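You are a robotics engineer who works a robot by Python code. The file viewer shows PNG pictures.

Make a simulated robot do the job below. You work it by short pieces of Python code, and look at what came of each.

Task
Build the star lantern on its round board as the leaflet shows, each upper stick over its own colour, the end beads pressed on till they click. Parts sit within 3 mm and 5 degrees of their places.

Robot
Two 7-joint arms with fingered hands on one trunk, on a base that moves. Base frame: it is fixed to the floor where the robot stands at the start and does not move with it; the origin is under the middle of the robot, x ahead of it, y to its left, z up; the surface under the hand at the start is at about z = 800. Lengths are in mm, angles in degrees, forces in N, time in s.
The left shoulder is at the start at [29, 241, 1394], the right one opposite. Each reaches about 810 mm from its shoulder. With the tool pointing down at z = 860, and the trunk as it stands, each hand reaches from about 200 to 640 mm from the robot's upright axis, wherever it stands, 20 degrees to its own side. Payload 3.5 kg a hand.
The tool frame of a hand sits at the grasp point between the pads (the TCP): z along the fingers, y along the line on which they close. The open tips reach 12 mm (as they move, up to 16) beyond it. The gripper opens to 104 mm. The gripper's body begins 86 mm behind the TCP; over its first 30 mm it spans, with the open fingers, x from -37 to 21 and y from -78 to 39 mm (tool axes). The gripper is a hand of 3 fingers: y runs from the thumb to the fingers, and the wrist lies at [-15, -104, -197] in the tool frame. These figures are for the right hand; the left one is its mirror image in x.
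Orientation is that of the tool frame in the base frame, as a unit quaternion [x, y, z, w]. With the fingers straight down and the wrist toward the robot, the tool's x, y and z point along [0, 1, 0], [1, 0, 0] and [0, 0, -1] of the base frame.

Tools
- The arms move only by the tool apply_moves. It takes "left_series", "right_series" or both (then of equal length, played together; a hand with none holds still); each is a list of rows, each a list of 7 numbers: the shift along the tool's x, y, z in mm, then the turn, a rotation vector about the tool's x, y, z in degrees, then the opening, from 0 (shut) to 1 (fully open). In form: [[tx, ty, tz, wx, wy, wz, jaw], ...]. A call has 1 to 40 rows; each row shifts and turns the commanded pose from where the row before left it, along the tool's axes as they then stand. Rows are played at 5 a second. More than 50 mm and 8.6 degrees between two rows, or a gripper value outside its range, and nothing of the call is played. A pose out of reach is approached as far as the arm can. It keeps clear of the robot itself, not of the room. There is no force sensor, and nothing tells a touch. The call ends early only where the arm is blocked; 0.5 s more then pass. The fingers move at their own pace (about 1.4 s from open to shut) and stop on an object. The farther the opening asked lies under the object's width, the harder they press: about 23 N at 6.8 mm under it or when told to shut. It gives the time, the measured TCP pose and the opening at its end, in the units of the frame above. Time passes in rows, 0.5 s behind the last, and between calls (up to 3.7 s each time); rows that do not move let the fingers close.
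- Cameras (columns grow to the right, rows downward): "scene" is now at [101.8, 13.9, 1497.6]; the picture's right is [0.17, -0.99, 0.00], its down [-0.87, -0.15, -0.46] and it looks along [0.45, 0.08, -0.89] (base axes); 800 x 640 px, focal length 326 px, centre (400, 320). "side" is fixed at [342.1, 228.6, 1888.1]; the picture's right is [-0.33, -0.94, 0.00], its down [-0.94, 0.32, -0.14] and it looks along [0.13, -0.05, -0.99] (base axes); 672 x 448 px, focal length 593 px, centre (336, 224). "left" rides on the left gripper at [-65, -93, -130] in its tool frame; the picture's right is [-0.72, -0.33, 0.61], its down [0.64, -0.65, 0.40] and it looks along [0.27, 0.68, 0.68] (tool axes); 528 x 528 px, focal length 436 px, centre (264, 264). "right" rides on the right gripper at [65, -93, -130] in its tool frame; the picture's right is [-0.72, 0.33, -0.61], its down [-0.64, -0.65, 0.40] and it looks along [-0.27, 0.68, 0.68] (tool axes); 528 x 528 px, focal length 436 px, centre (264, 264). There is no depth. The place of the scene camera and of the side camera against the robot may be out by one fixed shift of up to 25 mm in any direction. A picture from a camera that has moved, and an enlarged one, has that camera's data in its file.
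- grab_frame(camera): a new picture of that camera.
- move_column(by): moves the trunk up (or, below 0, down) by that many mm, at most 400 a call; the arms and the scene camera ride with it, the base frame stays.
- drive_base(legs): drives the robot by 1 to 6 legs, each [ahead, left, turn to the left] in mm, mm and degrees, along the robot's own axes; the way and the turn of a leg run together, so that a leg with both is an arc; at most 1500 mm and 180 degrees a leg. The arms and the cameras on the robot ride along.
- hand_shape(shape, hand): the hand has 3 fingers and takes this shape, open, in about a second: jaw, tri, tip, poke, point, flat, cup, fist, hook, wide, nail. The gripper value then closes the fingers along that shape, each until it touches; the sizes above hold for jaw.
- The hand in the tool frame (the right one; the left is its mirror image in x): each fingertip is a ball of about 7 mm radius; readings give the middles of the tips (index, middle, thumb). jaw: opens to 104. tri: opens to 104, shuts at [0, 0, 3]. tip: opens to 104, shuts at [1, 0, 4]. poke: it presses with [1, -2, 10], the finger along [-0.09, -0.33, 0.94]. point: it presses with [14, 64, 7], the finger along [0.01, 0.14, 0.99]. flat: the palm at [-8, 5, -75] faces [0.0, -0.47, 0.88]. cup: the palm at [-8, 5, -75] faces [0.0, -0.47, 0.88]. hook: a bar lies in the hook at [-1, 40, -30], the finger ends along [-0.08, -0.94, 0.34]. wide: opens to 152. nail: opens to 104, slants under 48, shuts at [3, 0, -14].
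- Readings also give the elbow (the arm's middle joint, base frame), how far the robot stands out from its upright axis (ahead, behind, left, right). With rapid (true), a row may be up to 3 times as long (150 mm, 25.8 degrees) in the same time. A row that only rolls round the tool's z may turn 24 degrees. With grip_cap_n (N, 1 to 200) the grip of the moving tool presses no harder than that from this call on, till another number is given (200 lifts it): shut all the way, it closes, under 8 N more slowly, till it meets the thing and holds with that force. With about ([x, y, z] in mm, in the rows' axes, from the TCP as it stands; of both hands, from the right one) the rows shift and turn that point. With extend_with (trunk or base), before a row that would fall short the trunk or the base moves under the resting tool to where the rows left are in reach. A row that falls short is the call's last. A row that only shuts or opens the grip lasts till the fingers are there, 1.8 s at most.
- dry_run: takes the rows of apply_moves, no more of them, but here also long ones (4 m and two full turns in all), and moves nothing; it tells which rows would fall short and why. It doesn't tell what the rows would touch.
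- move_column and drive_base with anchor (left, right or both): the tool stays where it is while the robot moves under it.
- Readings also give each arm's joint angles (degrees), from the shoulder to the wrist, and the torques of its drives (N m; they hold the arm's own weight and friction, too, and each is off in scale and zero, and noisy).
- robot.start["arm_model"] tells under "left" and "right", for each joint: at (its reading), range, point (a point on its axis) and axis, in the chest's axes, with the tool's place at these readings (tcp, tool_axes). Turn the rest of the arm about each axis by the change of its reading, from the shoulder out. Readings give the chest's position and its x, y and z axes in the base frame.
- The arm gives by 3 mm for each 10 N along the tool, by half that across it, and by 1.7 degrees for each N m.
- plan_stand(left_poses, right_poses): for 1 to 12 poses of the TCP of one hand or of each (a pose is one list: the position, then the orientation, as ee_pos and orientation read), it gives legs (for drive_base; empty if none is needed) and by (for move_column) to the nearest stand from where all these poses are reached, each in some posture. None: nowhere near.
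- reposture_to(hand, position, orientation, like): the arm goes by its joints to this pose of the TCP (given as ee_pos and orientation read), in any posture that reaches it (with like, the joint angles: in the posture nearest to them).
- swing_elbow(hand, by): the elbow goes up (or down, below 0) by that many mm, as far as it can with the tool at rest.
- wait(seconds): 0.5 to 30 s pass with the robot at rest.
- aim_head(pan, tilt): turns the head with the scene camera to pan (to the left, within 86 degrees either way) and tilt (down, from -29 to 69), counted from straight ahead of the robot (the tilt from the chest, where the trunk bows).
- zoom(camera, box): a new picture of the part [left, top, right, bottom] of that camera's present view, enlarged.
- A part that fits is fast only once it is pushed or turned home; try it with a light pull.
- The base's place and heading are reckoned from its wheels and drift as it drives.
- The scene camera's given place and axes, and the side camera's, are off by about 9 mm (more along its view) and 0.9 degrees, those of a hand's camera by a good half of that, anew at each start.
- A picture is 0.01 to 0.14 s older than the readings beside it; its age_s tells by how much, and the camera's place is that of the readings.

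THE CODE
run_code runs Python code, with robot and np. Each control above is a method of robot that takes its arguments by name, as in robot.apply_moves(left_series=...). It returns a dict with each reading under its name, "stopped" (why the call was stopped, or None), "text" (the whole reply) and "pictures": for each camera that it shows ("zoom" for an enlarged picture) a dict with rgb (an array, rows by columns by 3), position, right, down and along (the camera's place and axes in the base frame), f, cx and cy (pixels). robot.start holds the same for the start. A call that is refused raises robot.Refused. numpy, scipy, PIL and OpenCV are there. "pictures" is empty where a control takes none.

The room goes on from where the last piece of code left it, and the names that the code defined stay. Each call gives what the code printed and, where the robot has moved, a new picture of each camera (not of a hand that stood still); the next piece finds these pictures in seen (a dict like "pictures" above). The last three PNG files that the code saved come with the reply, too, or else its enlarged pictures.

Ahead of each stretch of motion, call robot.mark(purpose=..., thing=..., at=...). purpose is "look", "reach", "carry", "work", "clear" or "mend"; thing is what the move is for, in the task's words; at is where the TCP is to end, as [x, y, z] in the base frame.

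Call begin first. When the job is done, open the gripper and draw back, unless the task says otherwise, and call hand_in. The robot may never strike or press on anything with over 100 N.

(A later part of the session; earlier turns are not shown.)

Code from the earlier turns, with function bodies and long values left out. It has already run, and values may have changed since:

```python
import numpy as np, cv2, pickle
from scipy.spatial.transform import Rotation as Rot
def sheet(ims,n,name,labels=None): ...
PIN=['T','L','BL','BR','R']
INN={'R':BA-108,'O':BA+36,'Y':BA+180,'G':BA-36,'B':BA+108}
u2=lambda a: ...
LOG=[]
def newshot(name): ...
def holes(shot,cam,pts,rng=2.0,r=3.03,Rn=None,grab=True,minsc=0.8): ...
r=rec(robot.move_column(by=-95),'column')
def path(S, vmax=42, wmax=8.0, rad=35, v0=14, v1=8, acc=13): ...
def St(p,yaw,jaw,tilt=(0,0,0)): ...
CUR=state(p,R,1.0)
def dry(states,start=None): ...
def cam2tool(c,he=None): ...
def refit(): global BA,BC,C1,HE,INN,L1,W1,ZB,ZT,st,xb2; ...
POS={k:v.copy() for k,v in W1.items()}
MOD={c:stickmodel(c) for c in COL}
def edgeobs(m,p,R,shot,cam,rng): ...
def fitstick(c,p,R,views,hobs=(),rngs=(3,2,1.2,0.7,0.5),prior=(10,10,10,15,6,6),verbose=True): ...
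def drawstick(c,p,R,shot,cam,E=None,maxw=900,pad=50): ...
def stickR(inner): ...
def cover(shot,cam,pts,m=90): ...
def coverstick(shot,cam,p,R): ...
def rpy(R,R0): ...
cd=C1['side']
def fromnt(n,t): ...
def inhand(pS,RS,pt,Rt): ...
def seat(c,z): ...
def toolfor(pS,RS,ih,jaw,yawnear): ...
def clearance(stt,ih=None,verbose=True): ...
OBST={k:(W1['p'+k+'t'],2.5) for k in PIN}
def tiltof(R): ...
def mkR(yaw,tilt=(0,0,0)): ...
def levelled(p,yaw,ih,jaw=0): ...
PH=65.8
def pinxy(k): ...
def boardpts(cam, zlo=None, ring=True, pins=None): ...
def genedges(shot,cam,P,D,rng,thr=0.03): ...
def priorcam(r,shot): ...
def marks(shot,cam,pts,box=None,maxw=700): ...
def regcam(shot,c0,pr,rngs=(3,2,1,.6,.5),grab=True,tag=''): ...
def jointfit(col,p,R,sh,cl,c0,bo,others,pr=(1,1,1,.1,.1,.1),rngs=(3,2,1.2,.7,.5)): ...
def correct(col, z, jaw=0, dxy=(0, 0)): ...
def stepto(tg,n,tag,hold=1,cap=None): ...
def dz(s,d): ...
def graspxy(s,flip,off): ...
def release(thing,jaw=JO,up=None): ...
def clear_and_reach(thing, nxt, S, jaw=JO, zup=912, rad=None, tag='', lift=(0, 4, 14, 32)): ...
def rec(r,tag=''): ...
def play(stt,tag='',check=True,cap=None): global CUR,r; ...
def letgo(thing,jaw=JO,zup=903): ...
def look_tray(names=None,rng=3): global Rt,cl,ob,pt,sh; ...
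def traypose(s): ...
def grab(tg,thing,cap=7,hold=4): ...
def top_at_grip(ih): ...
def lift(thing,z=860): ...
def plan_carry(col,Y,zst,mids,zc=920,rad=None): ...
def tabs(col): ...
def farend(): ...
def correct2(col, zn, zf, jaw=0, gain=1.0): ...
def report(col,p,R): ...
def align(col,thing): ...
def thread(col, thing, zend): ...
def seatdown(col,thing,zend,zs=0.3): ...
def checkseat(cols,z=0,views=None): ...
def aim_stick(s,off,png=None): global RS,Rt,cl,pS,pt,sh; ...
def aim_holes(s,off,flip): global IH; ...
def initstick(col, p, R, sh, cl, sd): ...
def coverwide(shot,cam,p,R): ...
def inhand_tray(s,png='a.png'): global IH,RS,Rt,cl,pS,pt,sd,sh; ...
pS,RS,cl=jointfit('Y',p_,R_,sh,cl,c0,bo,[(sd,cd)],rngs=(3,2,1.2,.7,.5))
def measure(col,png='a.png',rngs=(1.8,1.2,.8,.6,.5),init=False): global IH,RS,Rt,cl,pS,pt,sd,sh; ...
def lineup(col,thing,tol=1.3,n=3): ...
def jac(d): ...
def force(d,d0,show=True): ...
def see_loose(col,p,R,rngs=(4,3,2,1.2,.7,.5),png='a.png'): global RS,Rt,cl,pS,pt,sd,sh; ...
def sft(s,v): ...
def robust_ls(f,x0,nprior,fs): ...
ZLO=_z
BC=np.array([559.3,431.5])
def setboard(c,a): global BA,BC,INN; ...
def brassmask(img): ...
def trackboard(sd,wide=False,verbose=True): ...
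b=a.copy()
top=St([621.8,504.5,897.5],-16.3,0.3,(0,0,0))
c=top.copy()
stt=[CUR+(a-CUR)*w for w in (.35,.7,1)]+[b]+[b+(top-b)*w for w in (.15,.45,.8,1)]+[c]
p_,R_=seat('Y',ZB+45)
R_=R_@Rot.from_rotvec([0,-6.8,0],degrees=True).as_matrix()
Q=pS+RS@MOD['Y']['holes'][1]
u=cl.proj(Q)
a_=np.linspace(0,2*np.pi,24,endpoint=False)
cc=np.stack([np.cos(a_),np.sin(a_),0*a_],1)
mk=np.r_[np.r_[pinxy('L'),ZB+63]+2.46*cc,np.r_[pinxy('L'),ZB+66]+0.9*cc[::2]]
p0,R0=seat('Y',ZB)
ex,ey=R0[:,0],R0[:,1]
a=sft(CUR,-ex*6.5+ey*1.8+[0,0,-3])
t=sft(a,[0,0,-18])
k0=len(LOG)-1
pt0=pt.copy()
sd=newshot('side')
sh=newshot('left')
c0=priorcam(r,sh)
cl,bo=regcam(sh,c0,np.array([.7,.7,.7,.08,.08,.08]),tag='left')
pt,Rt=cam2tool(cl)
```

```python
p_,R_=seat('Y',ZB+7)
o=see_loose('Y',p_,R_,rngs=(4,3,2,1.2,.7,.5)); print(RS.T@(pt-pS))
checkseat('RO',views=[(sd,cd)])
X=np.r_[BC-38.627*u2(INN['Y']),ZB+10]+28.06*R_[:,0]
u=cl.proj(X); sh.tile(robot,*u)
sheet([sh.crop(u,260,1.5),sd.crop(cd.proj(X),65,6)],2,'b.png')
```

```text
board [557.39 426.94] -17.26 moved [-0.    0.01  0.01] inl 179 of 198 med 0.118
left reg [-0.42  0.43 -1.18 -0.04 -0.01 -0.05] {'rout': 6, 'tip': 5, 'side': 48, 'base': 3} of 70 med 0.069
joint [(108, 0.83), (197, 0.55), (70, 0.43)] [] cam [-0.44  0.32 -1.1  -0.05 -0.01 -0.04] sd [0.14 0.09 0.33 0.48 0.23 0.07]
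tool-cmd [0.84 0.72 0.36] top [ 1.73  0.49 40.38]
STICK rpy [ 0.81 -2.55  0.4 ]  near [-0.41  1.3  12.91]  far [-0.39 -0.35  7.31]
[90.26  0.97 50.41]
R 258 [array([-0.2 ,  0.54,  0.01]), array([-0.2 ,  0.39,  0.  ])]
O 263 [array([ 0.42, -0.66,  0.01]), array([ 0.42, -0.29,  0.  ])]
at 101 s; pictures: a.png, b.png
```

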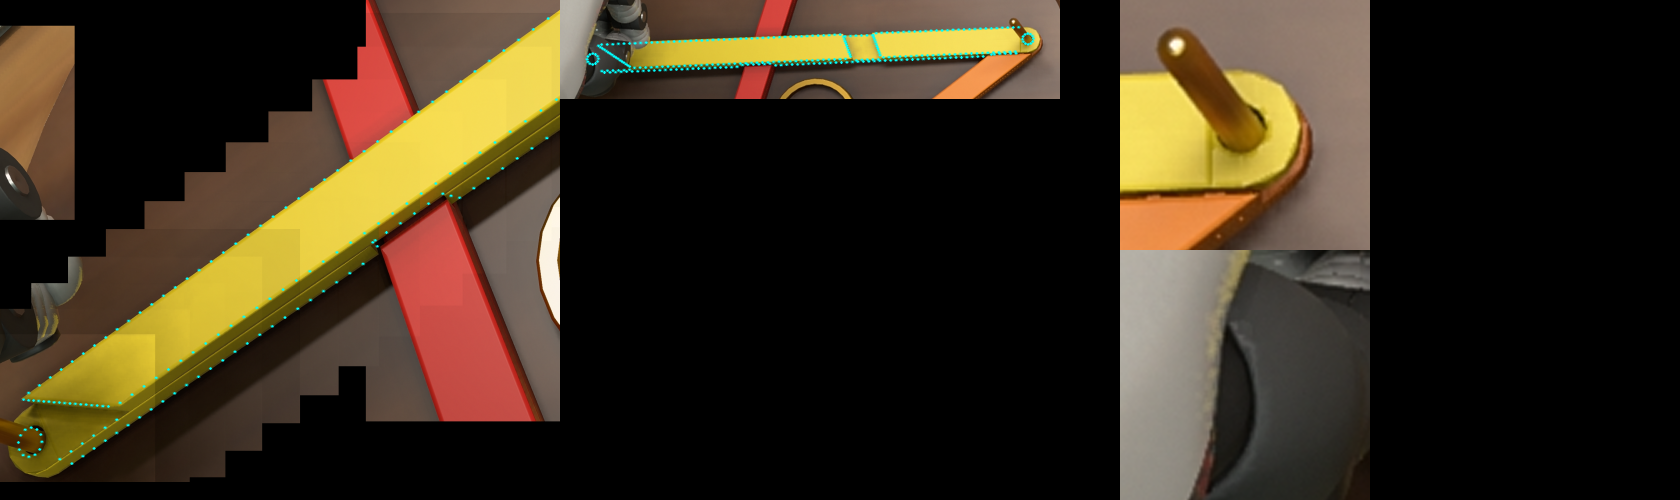

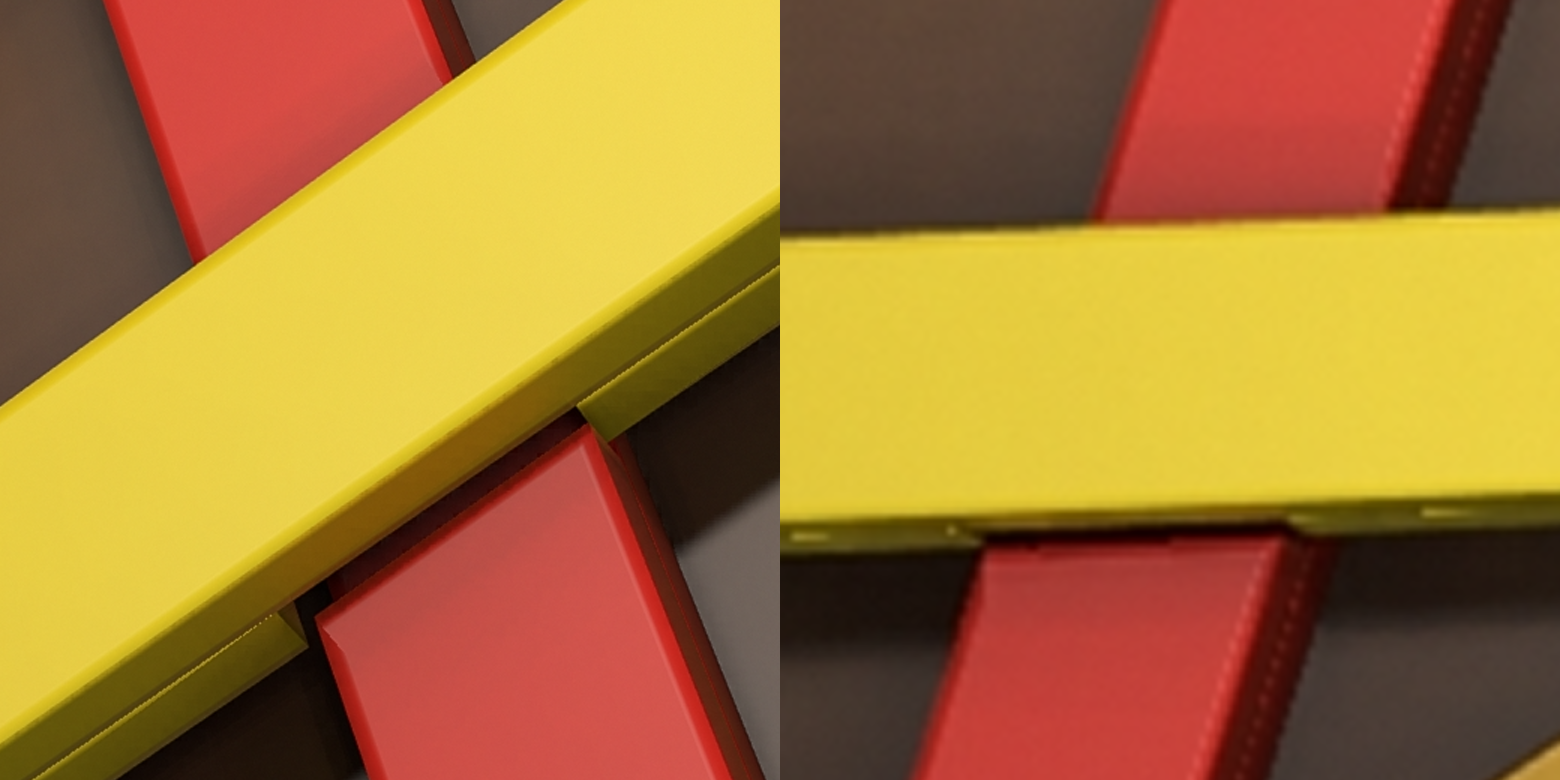

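```python
pr_,Rr_=seat('R',ZB); pr_,Rr_,_=fitstick('R',pr_,Rr_,[(sd,cd)],rngs=(2,1,.6),prior=(3,3,.05,.02,.02,1))
coverstick(sh,cl,pr_,Rr_)
def camonstick(sh,c0,items,bo,pr=(1.5,1.5,1.5,.1,.1,.1)):
    c=c0; pr=np.array(pr)
    for rng in (1.5,1,.6,.5):
        E=[edgeobs(MOD[k],p,R,sh,c,rng) for k,p,R in items]
        def f(x):
            cm=c0.moved(x); o=[((cm.proj(p+MOD[k]['P'][idx]@R.T)-uv)*nv).sum(1)/sg/2 for (k,p,R),(idx,uv,nv,sg) in zip(items,E)]
            return np.concatenate(o+[((cm.proj(bo[0])-bo[1])*bo[2]).sum(1)/bo[3]/2,x/pr])
        s=robust_ls(f,np.zeros(6),6,1); c=c0.moved(s.x)
    print('cam',s.x,len(s.fun),np.median(np.abs(s.fun))); return c
cl2=camonstick(sh,c0,[('R',pr_,Rr_)],bo)
for z0,pi in ((4,-2),(7,-2.5)):
    p_,R_=seat('Y',ZB+z0); R_=R_@Rot.from_rotvec([0,pi,0],degrees=True).as_matrix()
    Q=p_+R_@MOD['Y']['holes'][1]; o,_,_=holes(sh,cl2,{1:Q},rng=2.5,Rn=R_,minsc=0.3); print(o)
    p1,R1,E=fitstick('Y',p_,R_,[(sh,cl2),(sd,cd)],hobs=[(cl2,1,o[1])] if o else [],rngs=(1.5,1,.6,.5)); report('Y',p1,R1)
Q=p1+R1@MOD['Y']['holes'][1]
sheet([drawstick('R',pr_,Rr_,sh,cl2,maxw=780),sh.crop(cl2.proj(Q),130,3),drawstick('Y',p1,R1,sh,cl2,maxw=780),sd.crop(cd.proj(p1+R1@[-100,0,10]),100,3.9)],2,'b.png')
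```

```text
fit [(258, 1.05)] sd [0.05 0.02 0.05 0.02 0.02 0.01]
cam [-0.18  0.38 -1.09 -0.07 -0.04 -0.02] 235 0.538736414947093
{1: array([1738.57, 2446.5 ])}
fit [(105, 1.32), (195, 0.67), (12, 0.51)] sd [0.05 0.04 0.09 0.24 0.06 0.02]
STICK rpy [ 1.59 -1.86  0.12]  near [-0.79  0.81 11.21]  far [-0.83  0.26  8.47]
{1: array([1738.53, 2446.57])}
fit [(103, 1.38), (193, 0.68), (12, 0.45)] sd [0.05 0.04 0.1  0.24 0.06 0.03]
STICK rpy [ 1.57 -1.86  0.13]  near [-0.79  0.82 11.21]  far [-0.82  0.26  8.49]
at 101 s; pictures: b.png
```

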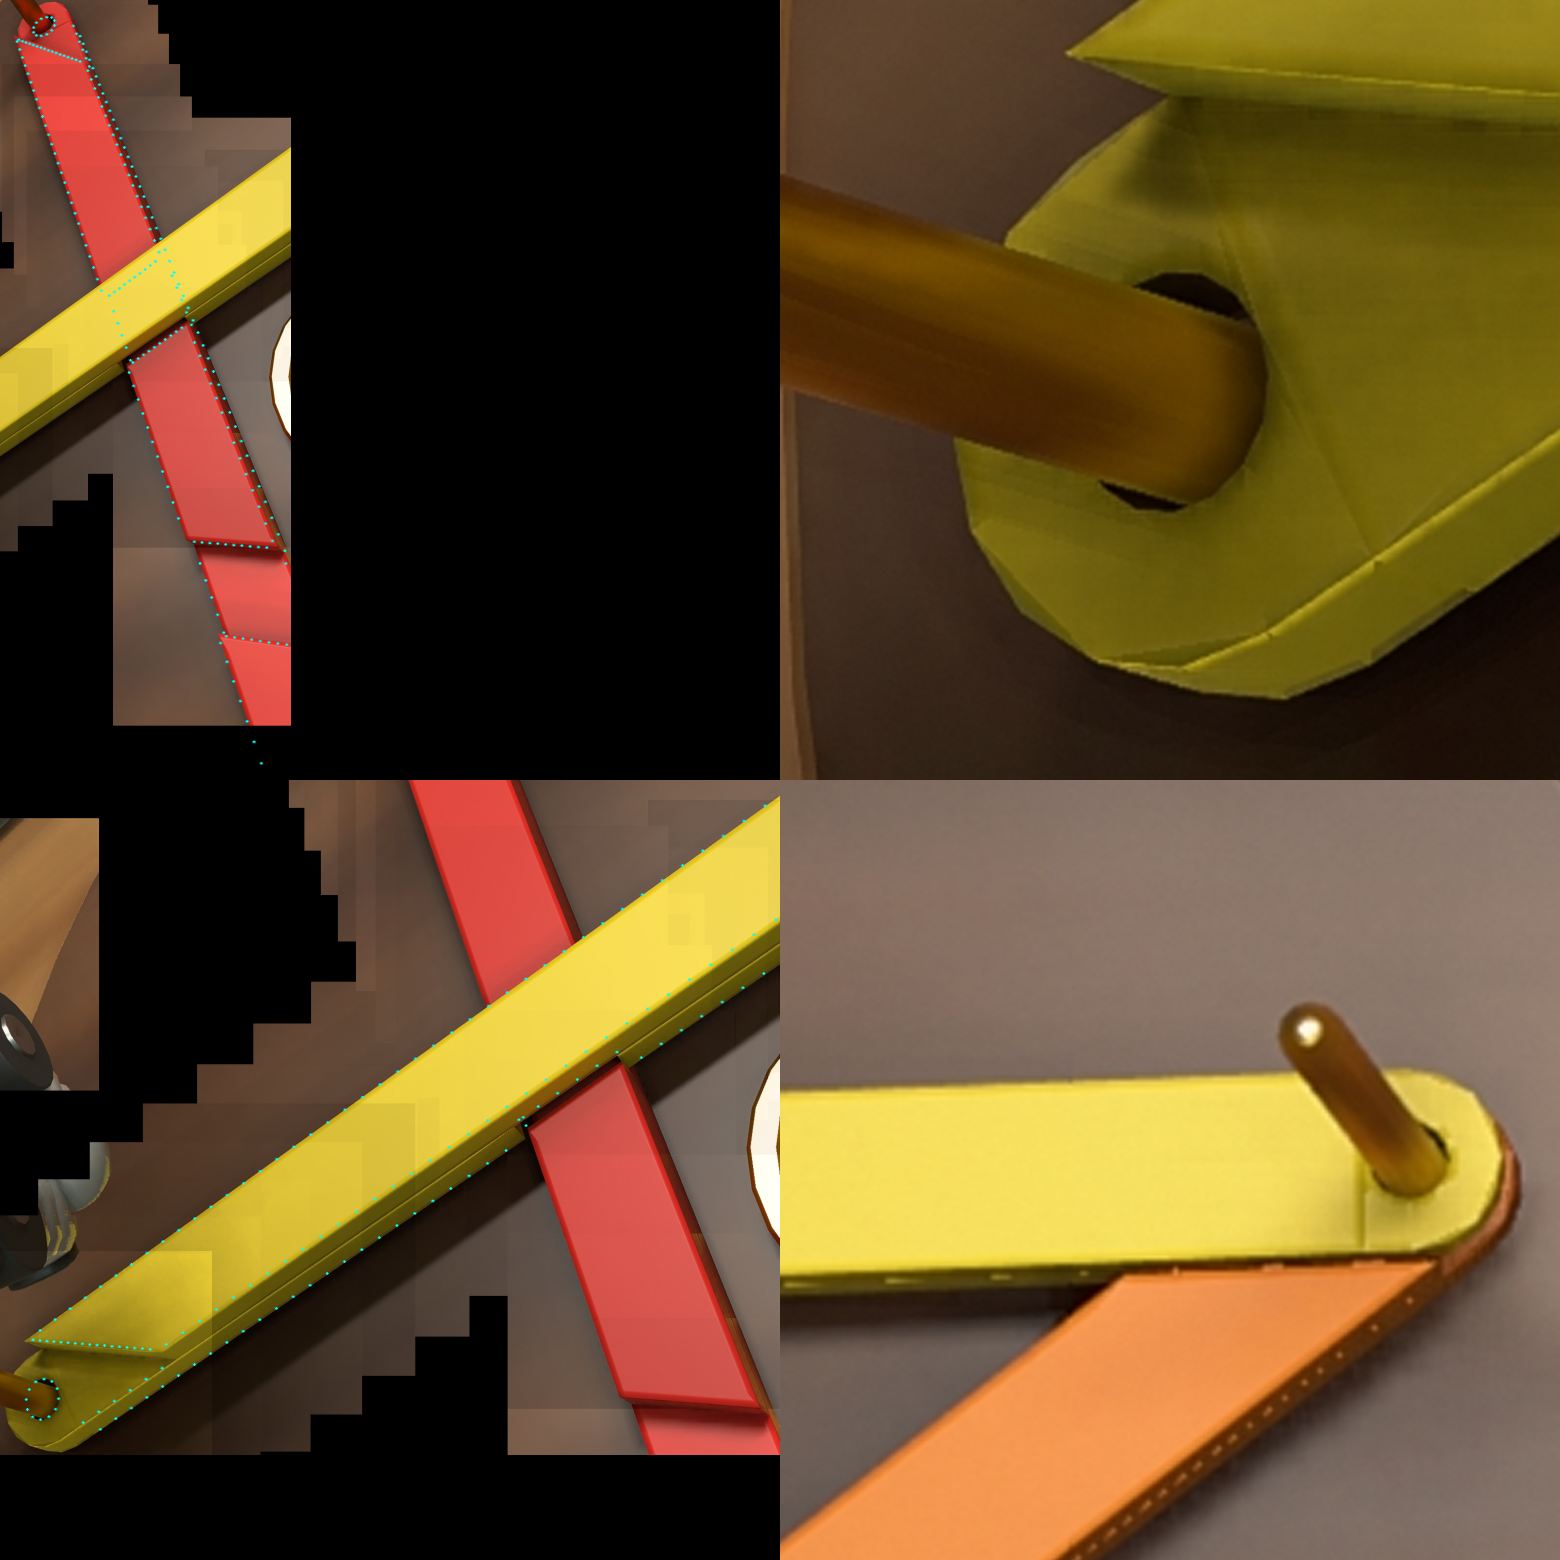

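```python
p0,R0=seat('Y',ZB); ex,ey=R0[:,0],R0[:,1]; k0=len(LOG)-1
c=p0+ex*22+ey*1.5-np.r_[(pt-CUR[:3])[:2],0]*0.5
A=lambda x,y,z:St(c+ex*x+ey*y+[0,0,z],-16.8,0)
robot.mark(purpose="mend",thing="lower yellow stick",at=list(A(0,0,19.5)[:3]))
stt=list(path([CUR,A(0,-1,42),A(0,-1,28.5)],rad=14,v0=12,v1=5))+[A(0,-1,26),A(0.5,1,25),A(1.5,2.5,24.5),A(-1,2,23.5),A(-1,0,22),A(0,0.5,20.5),A(0,0.5,19.5)]
play(stt,'ease in'); force(LOG[-1],LOG[k0])
p_,R_=seat('Y',ZB+1)
o=see_loose('Y',p_,R_,rngs=(3,2,1.2,.7,.5)); print(RS.T@(pt-pS))
```

```text
ease in (12) t 103.9 stop None w 0.0 J [-39, 36, 58, 66, 84, -48, -49] elb [258, 372, 1119] chz 1300.9 
   tips [[-5.6, 2.9, 2.5], [11.3, 1.7, 2.5], [2.4, -0.3, 0.9]] tq [-3.68, 2.75, -0.36, 0.33, -0.69, -0.92]
   cmd [598.48 436.71 834.36 -16.8    0.     0.     0.     0.  ] err [ 1.12 -1.21  6.44] [-0.48  0.07  0.03]
force on hand [ 1.36  1.   14.11] sd [0.93 0.5  1.38] res [ 0.85  0.17  0.25  0.42 -0.23 -0.11 -0.01]
board [557.4  426.93] -17.27 moved [ 0.01 -0.01 -0.01] inl 211 of 236 med 0.115
left reg [-0.47  0.07 -0.19 -0.05 -0.09  0.01] {'side': 50, 'base': 4, 'rin': 40, 'rout': 42, 'tip': 13} of 165 med 0.052
joint [(183, 0.47), (164, 0.66), (165, 0.27)] [] cam [-0.53 -0.01 -0.17 -0.07 -0.07  0.  ] sd [0.09 0.08 0.15 0.43 0.1  0.04]
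tool-cmd [ 2.59 -0.83  6.85] top [ 0.37 -0.56 10.69]
STICK rpy [-1.76 -2.03 -0.12]  near [-0.14 -0.4   9.1 ]  far [-0.17  0.13  5.65]
[22.34 -0.8  20.68]
at 104 s; pictures: scene, left, side, a.png
```

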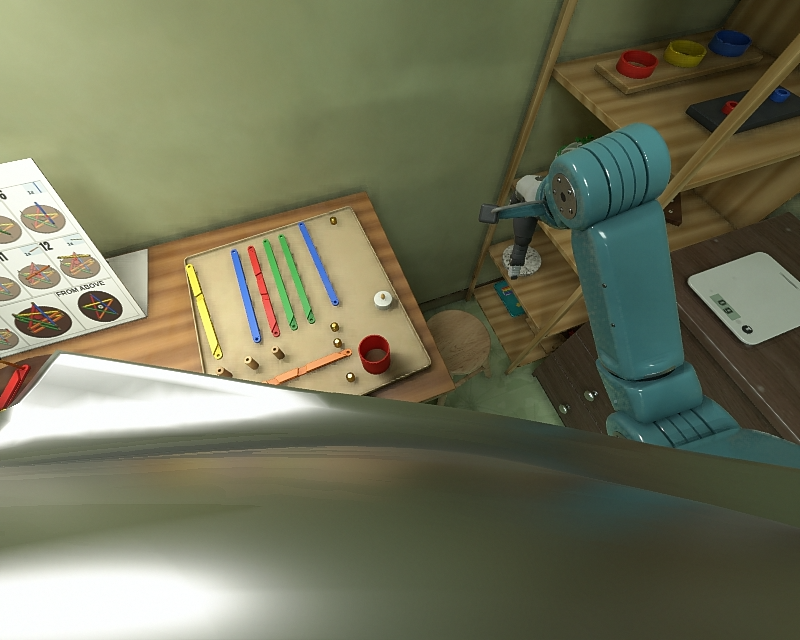

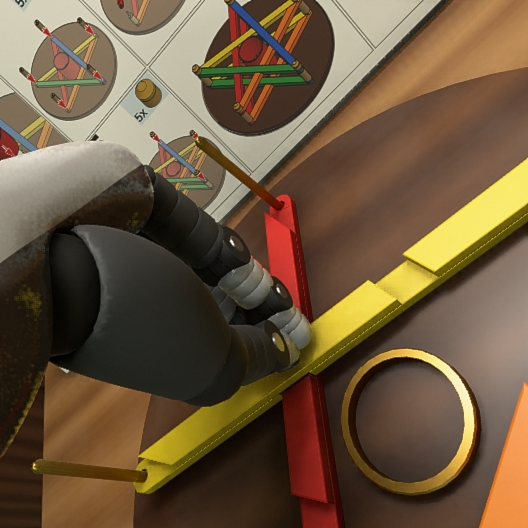

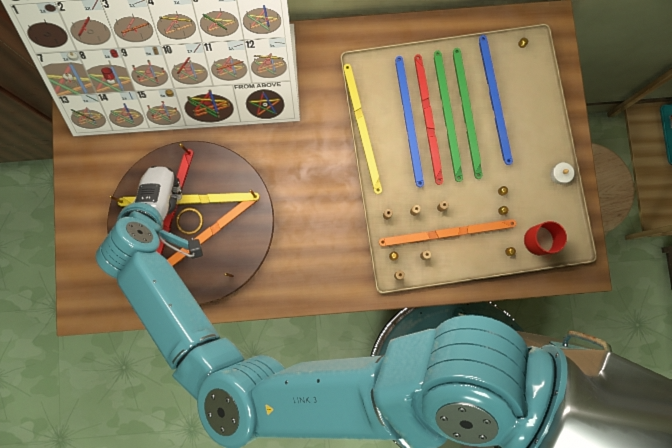

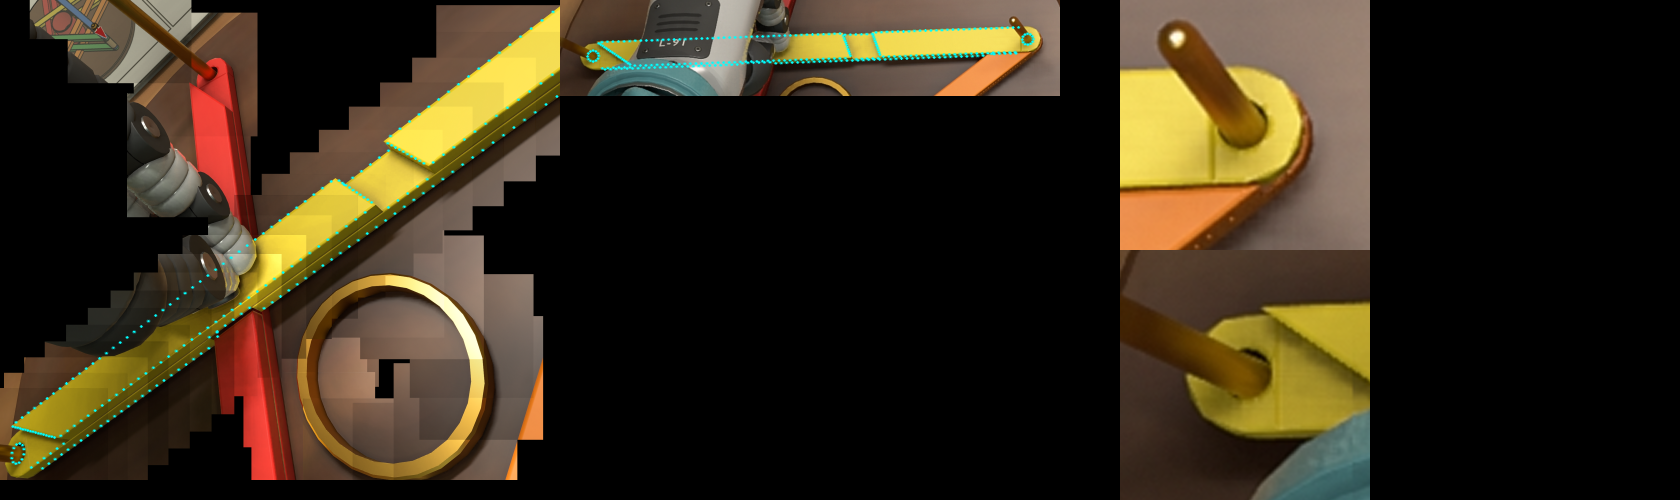

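```python
X=np.r_[BC-38.627*u2(INN['Y']),ZB+10]+28.06*R0[:,0]+7*R0[:,1]
u=cl.proj(X); sh.tile(robot,*u); Q=pS+RS@MOD['Y']['holes'][1]; sh.tile(robot,*cl.proj(Q)); QT=np.r_[pinxy('T'),ZB+5]; sh.tile(robot,*cl.proj(QT))
Xf=X-14*R0[:,1]; sh.tile(robot,*cl.proj(Xf)); sh.tile(robot,*u)
sheet([sh.crop(u,195,2),sh.crop(cl.proj(Q),130,3),sh.crop(cl.proj(QT),130,3),sd.crop(cd.proj(QT),50,7.8)],2,'b.png')
print(R0.T@(cl.pos-X),R0.T@(cl.pos-Q),R0.T@(cl.pos-QT))
```

```text
[-68.9   85.29 142.54] [-159.4    92.56  138.44] [-40.83 178.67 147.54]
at 104 s; pictures: b.png
```

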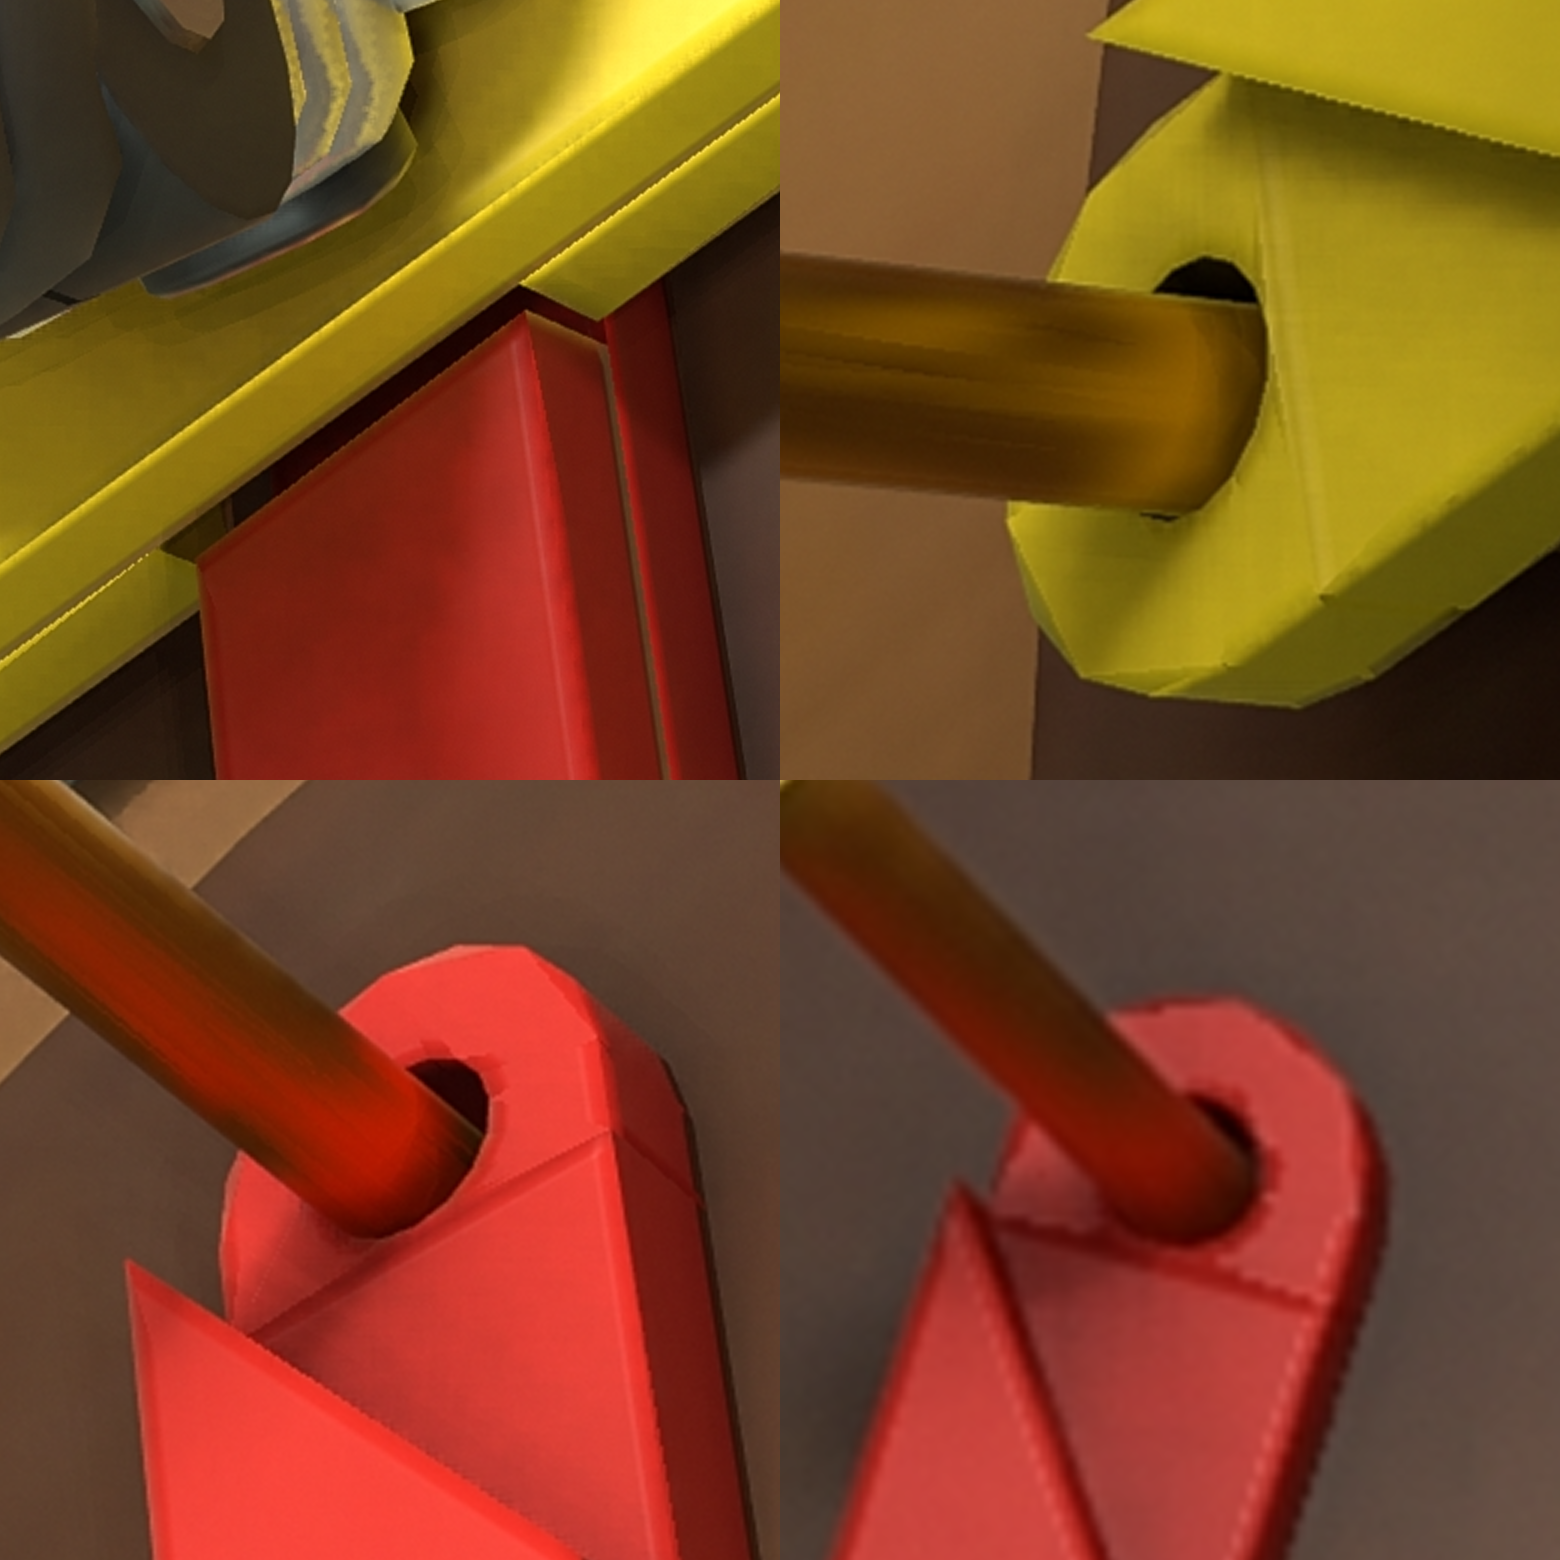

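```python
robot.mark(purpose="mend",thing="lower yellow stick",at=list(A(-2,2,19.5)[:3]))
stt=[A(-1,1.5,22),A(-2.5,3,23.5),A(-4,4.5,24),A(-5,5,23.5),A(-4,3.5,21.5),A(-3,2,19.5),A(-3,2,19.5)]
play(stt,'draw in',check=False); force(LOG[-1],LOG[k0])
o=see_loose('Y',pS,RS,rngs=(3,2,1.2,.7,.5)); print(RS.T@(pt-pS))
u=cl.proj(X); sh.tile(robot,*u); sheet([sh.crop(u,260,1.5)],1,'b.png')
```

```text
draw in (7) t 105.3 stop None w 0.0 J [-39, 36, 57, 66, 83, -48, -49] elb [254, 374, 1118] chz 1300.9 
   tips [[-5.6, 2.9, 2.5], [11.3, 1.7, 2.5], [2.4, -0.3, 0.9]] tq [-3.27, 6.05, 3.34, 1.77, 0.03, 0.44]
   cmd [596.15 434.29 834.36 -16.8    0.     0.     0.     0.  ] err [ 0.15 -2.39  2.94] [-0.09 -0.07  0.03]
force on hand [-1.42 -1.08  5.71] sd [0.91 0.49 1.38] res [ 0.52 -0.77  0.48  0.11  0.02 -0.01 -0.04]
board [557.4  426.94] -17.27 moved [0.   0.01 0.  ] inl 209 of 238 med 0.116
left reg [ 0.38  1.16 -0.2  -0.04 -0.06 -0.02] {'side': 51, 'base': 2, 'rin': 41, 'rout': 43, 'tip': 13} of 166 med 0.058
joint [(190, 0.34), (167, 0.53), (166, 0.27)] [] cam [ 0.35  1.12 -0.17 -0.06 -0.04 -0.02] sd [0.09 0.08 0.16 0.4  0.11 0.04]
tool-cmd [ 0.21 -0.59  2.23] top [-0.01  3.25 11.7 ]
STICK rpy [0.17 0.01 0.13]  near [-0.39  0.45  0.01]  far [-0.39 -0.11  5.05]
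[18.42  3.28 21.69]
at 105 s; pictures: scene, left, side, a.png, b.png
```

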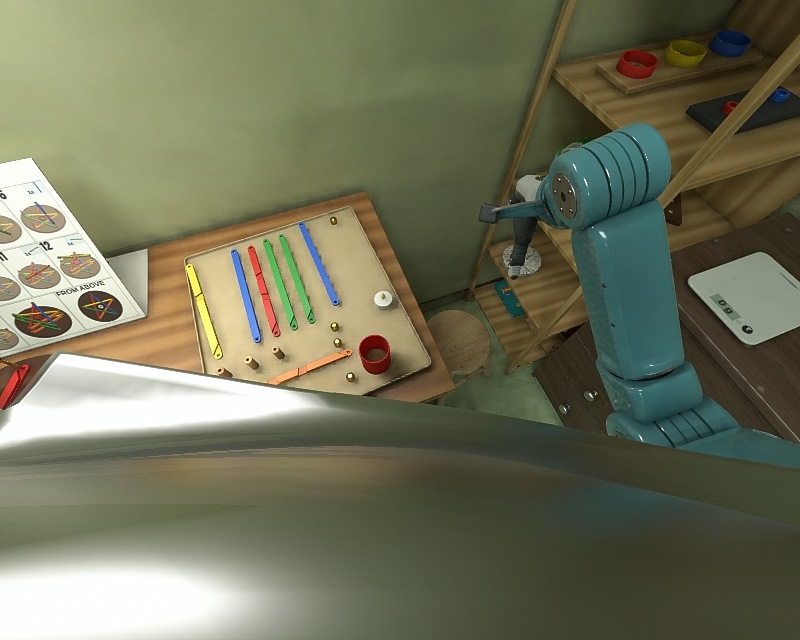

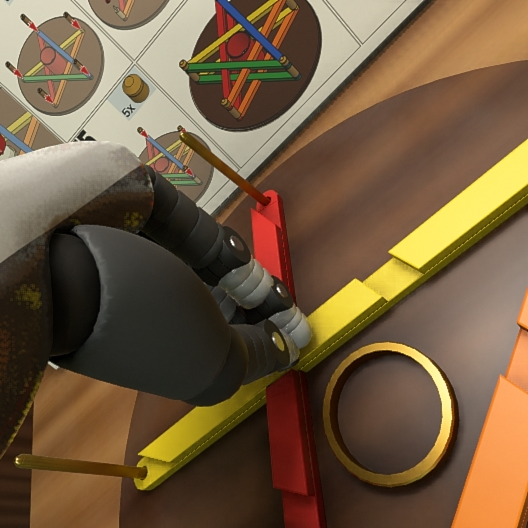

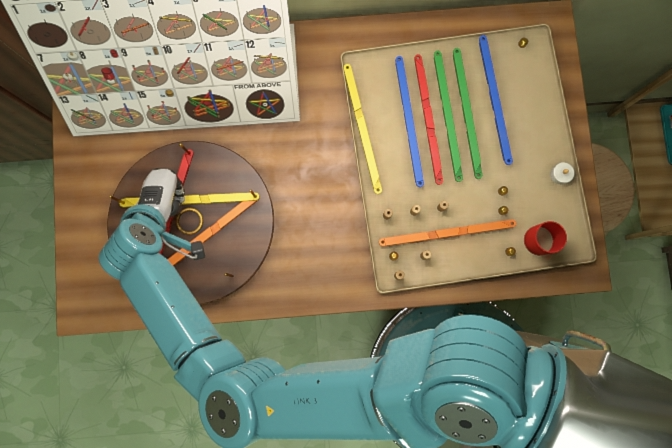

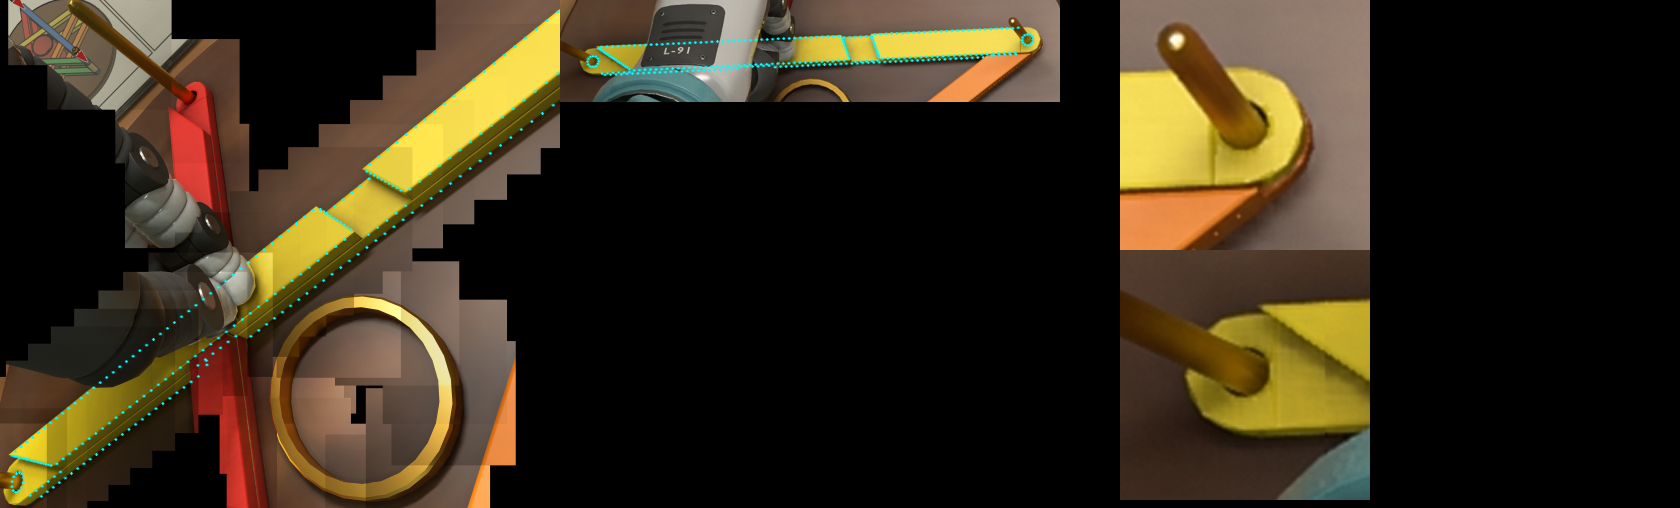

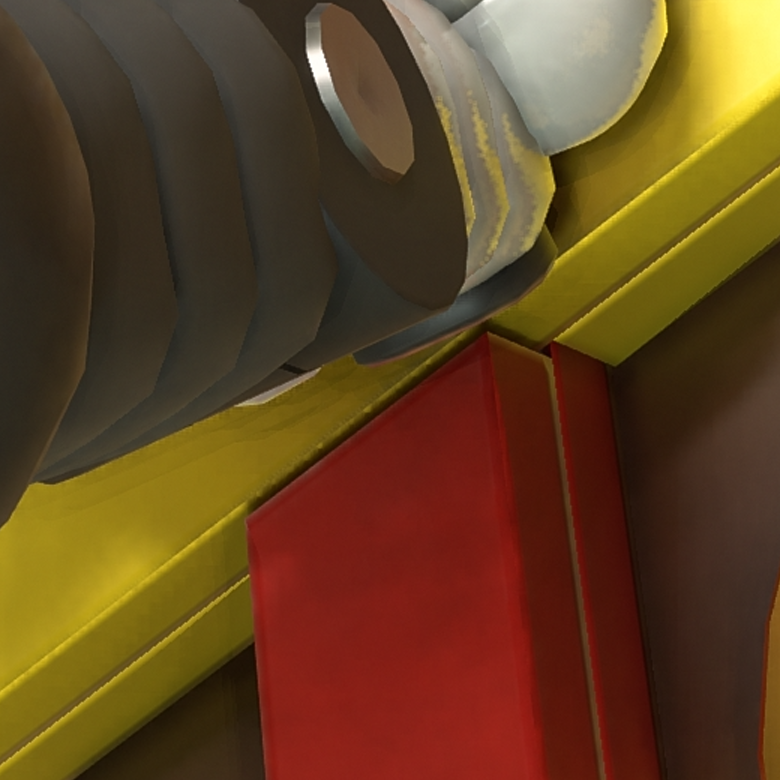

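```python
ZLO.update(L=6,R=11); print(ZLO)
sd=newshot('side'); sd.fill(robot,(2000,100,3600,1800))
ob,ims,labs=holes(sd,cd,{k:POS[k] for k in POS if k[0] in 'ROYGB' and k[-1] in 'fn'},rng=3)
for k in ob: print(k,POS[k],cd.atz(ob[k],POS[k][2])-POS[k])
print([k for k in POS if k not in ob])
def lateral(s,off):
    g,yaw,a=graspxy(s,0,off); out={}
    for o in ('Y1','B1','R2','G1','G2','B2'):
        if o!=s and o+'f' in POS:
            f,n=POS[o+'f'][:2],POS[o+'n'][:2]; t=((g-n)@u2(a))/((f-n)@u2(a)); out[o]=round(float((n+(f-n)*t-g)@u2(a-90)),1)
    return g,yaw,a,out
for s in ('G1','G2','B1','B2','R2','Y1'): print(s,lateral(s,-62),lateral(s,60)[3])
print(OBST)
```

```text
{'T': 6, 'L': 6, 'BL': 11, 'BR': 0, 'R': 11}
Y1f [734.13  61.98 813.95] [-0.05 -0.07  0.  ]
Y1n [497.82  87.9  808.93] [0.   0.41 0.  ]
B1f [716.14 -34.68 813.95] [0.1 0.1 0. ]
B1n [483.13  12.62 813.95] [0.07 0.05 0.  ]
R2f [708.88 -70.46 808.93] [ 0.08  0.13 -0.  ]
G1f [ 701.61 -106.21  813.95] [0.06 0.13 0.  ]
G1n [468.6  -58.91 808.93] [ 0.05  0.14 -0.  ]
G2f [ 694.37 -141.99  813.95] [0.02 0.11 0.  ]
G2n [461.36 -94.67 808.93] [ 0.05  0.11 -0.  ]
B2f [ 700.69 -197.51  813.95] [0.02 0.1  0.  ]
B2n [ 466.82 -154.69  813.95] [0.06 0.08 0.  ]
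O2f [405.2  113.93 813.95] [0.04 0.08 0.  ]
O2n [ 357.79 -119.06  808.93] [ 0.07  0.12 -0.  ]
['R2n', 'S1', 'S2', 'S3', 'S4', 'S5', 'D1', 'D2', 'D3', 'D4', 'D5', 'pTb', 'pTt', 'pLb', 'pLt', 'pBLb', 'pBLt', 'pBRb', 'pBRt', 'pRb', 'pRt']
G1 (array([524.34, -70.22]), np.float64(-101.47477917260983), np.float64(-11.474779172609828), {'Y1': -154.9, 'B1': -73.0, 'R2': -36.5, 'G2': 36.5, 'B2': 93.5}) {'Y1': -166.1, 'B1': -73.0, 'R2': -36.5, 'G2': 36.5, 'B2': 91.1}
G2 (array([ 517.11, -105.99]), np.float64(-101.48042058872383), np.float64(-11.480420588723824), {'Y1': -191.4, 'B1': -109.5, 'R2': -73.0, 'G1': -36.5, 'B2': 57.0}) {'Y1': -202.6, 'B1': -109.5, 'R2': -73.0, 'G1': -36.5, 'B2': 54.6}
B1 (array([538.88,   1.3 ]), np.float64(-101.47408731612956), np.float64(-11.47408731612956), {'Y1': -81.9, 'R2': 36.5, 'G1': 73.0, 'G2': 109.5, 'B2': 166.5}) {'Y1': -93.1, 'R2': 36.5, 'G1': 73.0, 'G2': 109.5, 'B2': 164.1}
B2 (array([ 522.77, -164.94]), np.float64(-100.37486110561237), np.float64(-10.374861105612368), {'Y1': -249.3, 'B1': -166.2, 'R2': -129.7, 'G1': -93.1, 'G2': -56.7}) {'Y1': -258.0, 'B1': -163.8, 'R2': -127.3, 'G1': -90.8, 'G2': -54.3}
R2 (array([531.62, -34.43]), np.float64(-101.49089483565672), np.float64(-11.49089483565671), {'Y1': -118.4, 'B1': -36.5, 'G1': 36.5, 'G2': 73.0, 'B2': 130.0}) {'Y1': -129.6, 'B1': -36.5, 'G1': 36.5, 'G2': 73.0, 'B2': 127.6}
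Y1 (array([554.34,  81.7 ]), np.float64(-96.26045005815851), np.float64(-6.260450058158512), {'B1': 82.2, 'R2': 118.8, 'G1': 155.5, 'G2': 192.1, 'B2': 248.9}) {'B1': 93.3, 'R2': 130.0, 'G1': 166.6, 'G2': 203.3, 'B2': 257.7}
{'T': (array([679.18, 396.25, 880.68]), 2.5), 'L': (array([629.42, 534.51, 880.68]), 2.5), 'BL': (array([482.54, 529.91, 880.68]), 2.5), 'BR': (array([441.53, 388.81, 880.68]), 2.5), 'R': (array([563.06, 306.2 , 880.68]), 2.5), 'S1': (array([448.58,  89.01, 838.96]), 8), 'S2': (array([438.61,  40.02, 838.96]), 8), 'S3': (array([428.66,  -8.97, 838.96]), 8), 'S4': (array([356.98,  51.41, 838.96]), 8), 'S5': (array([339.58, 108.14, 838.96]), 8), 'D1': (array([375.27, 104.03, 819.11]), 8), 'D2': (array([ 419.03, -125.02,  819.11]), 8), 'D3': (array([ 385.31, -111.81,  819.11]), 8), 'D4': (array([311.62, -96.11, 819.11]), 8), 'D5': (array([ 669.11, -266.88,  819.11]), 8), 'shade': (array([ 312.54, -153.71,  865.41]), 27.5)}
at 105 s; pictures: 2074_zoom.png, 2075_zoom.png, 2076_zoom.png
```

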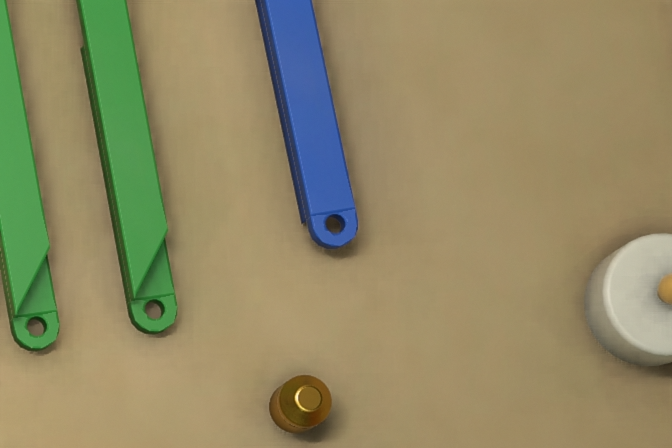

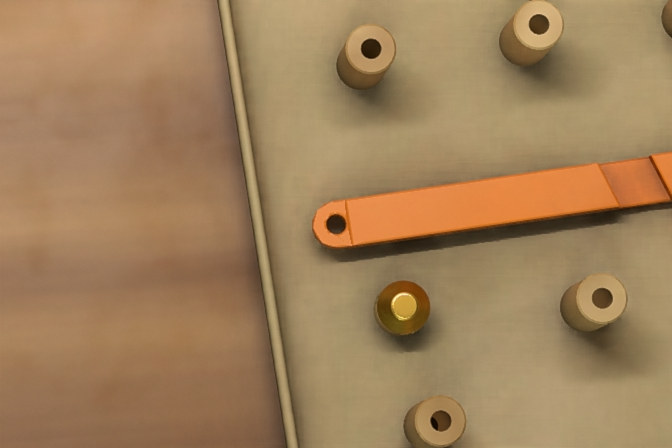

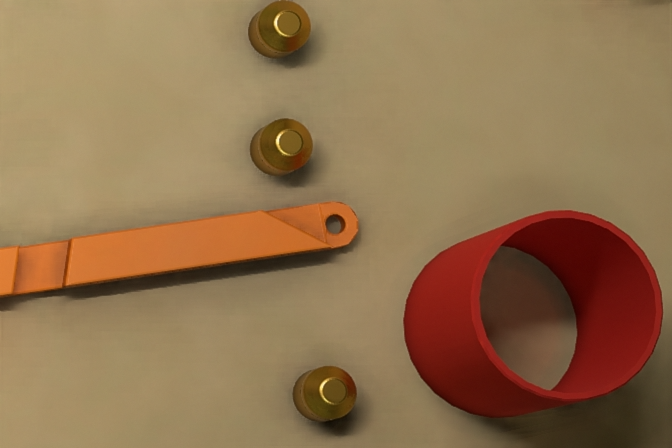

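```python
for k in PIN: OBST[k]=(np.r_[pinxy(k),ZB+PH],2.5)
OBST['candle']=(np.array([407,-229,ZT+32]),20)
JO=0.2
def toward(s,off,flip,sh_=1.5,tx=-3,h=25):
    g,yaw,a=graspxy(s,flip,off); return St(np.r_[g+sh_*u2(yaw),ZT+h],yaw,JO,(tx,0,0))
tg=toward('G2',-64,0); up=St([*CUR[:2],915],CUR[3]-5,0.05); mid=St([545,150,915],-62,JO,(-1.5,0,0)); ab=dz(tg,45)
stt=path([CUR,up,mid,ab,tg],rad=[35,100,35]); clearance(stt); print(len(stt),dry(stt))
robot.mark(purpose="reach",thing="lower green stick",at=list(tg[:3]))
play(stt,'toG2')
ims,labs=look_tray(rng=4)
```

```text
clear {'R': 23}
19 every row is in reach

toG2 (19) t 109.6 stop None w 20.2 J [10, 39, -17, 90, 70, -59, -54] elb [388, 224, 1065] chz 1299.3 
   tips [[-6.3, 16.8, 3.9], [11.2, 17.6, 4.1], [1.4, -18.1, 4.1]] tq [5.17, 4.96, 4.43, 3.96, 0.44, 0.56]
   cmd [ 514.85 -107.06  828.95 -101.48   -3.      0.      0.      0.2 ] err [-1.45  0.46  0.05] [ 0.01  0.08 -0.23]
tray ['G1n', 'G2n', 'B2f', 'B2n'] [ 0.43  0.28 -0.16  0.   -0.   -0.02] tool-cmd [-0.57  0.9  -1.11] [ 0.11 -0.03 -0.18]
at 110 s; pictures: scene, left, side, 2082_zoom.png, 2083_zoom.png, 2084_zoom.png
```

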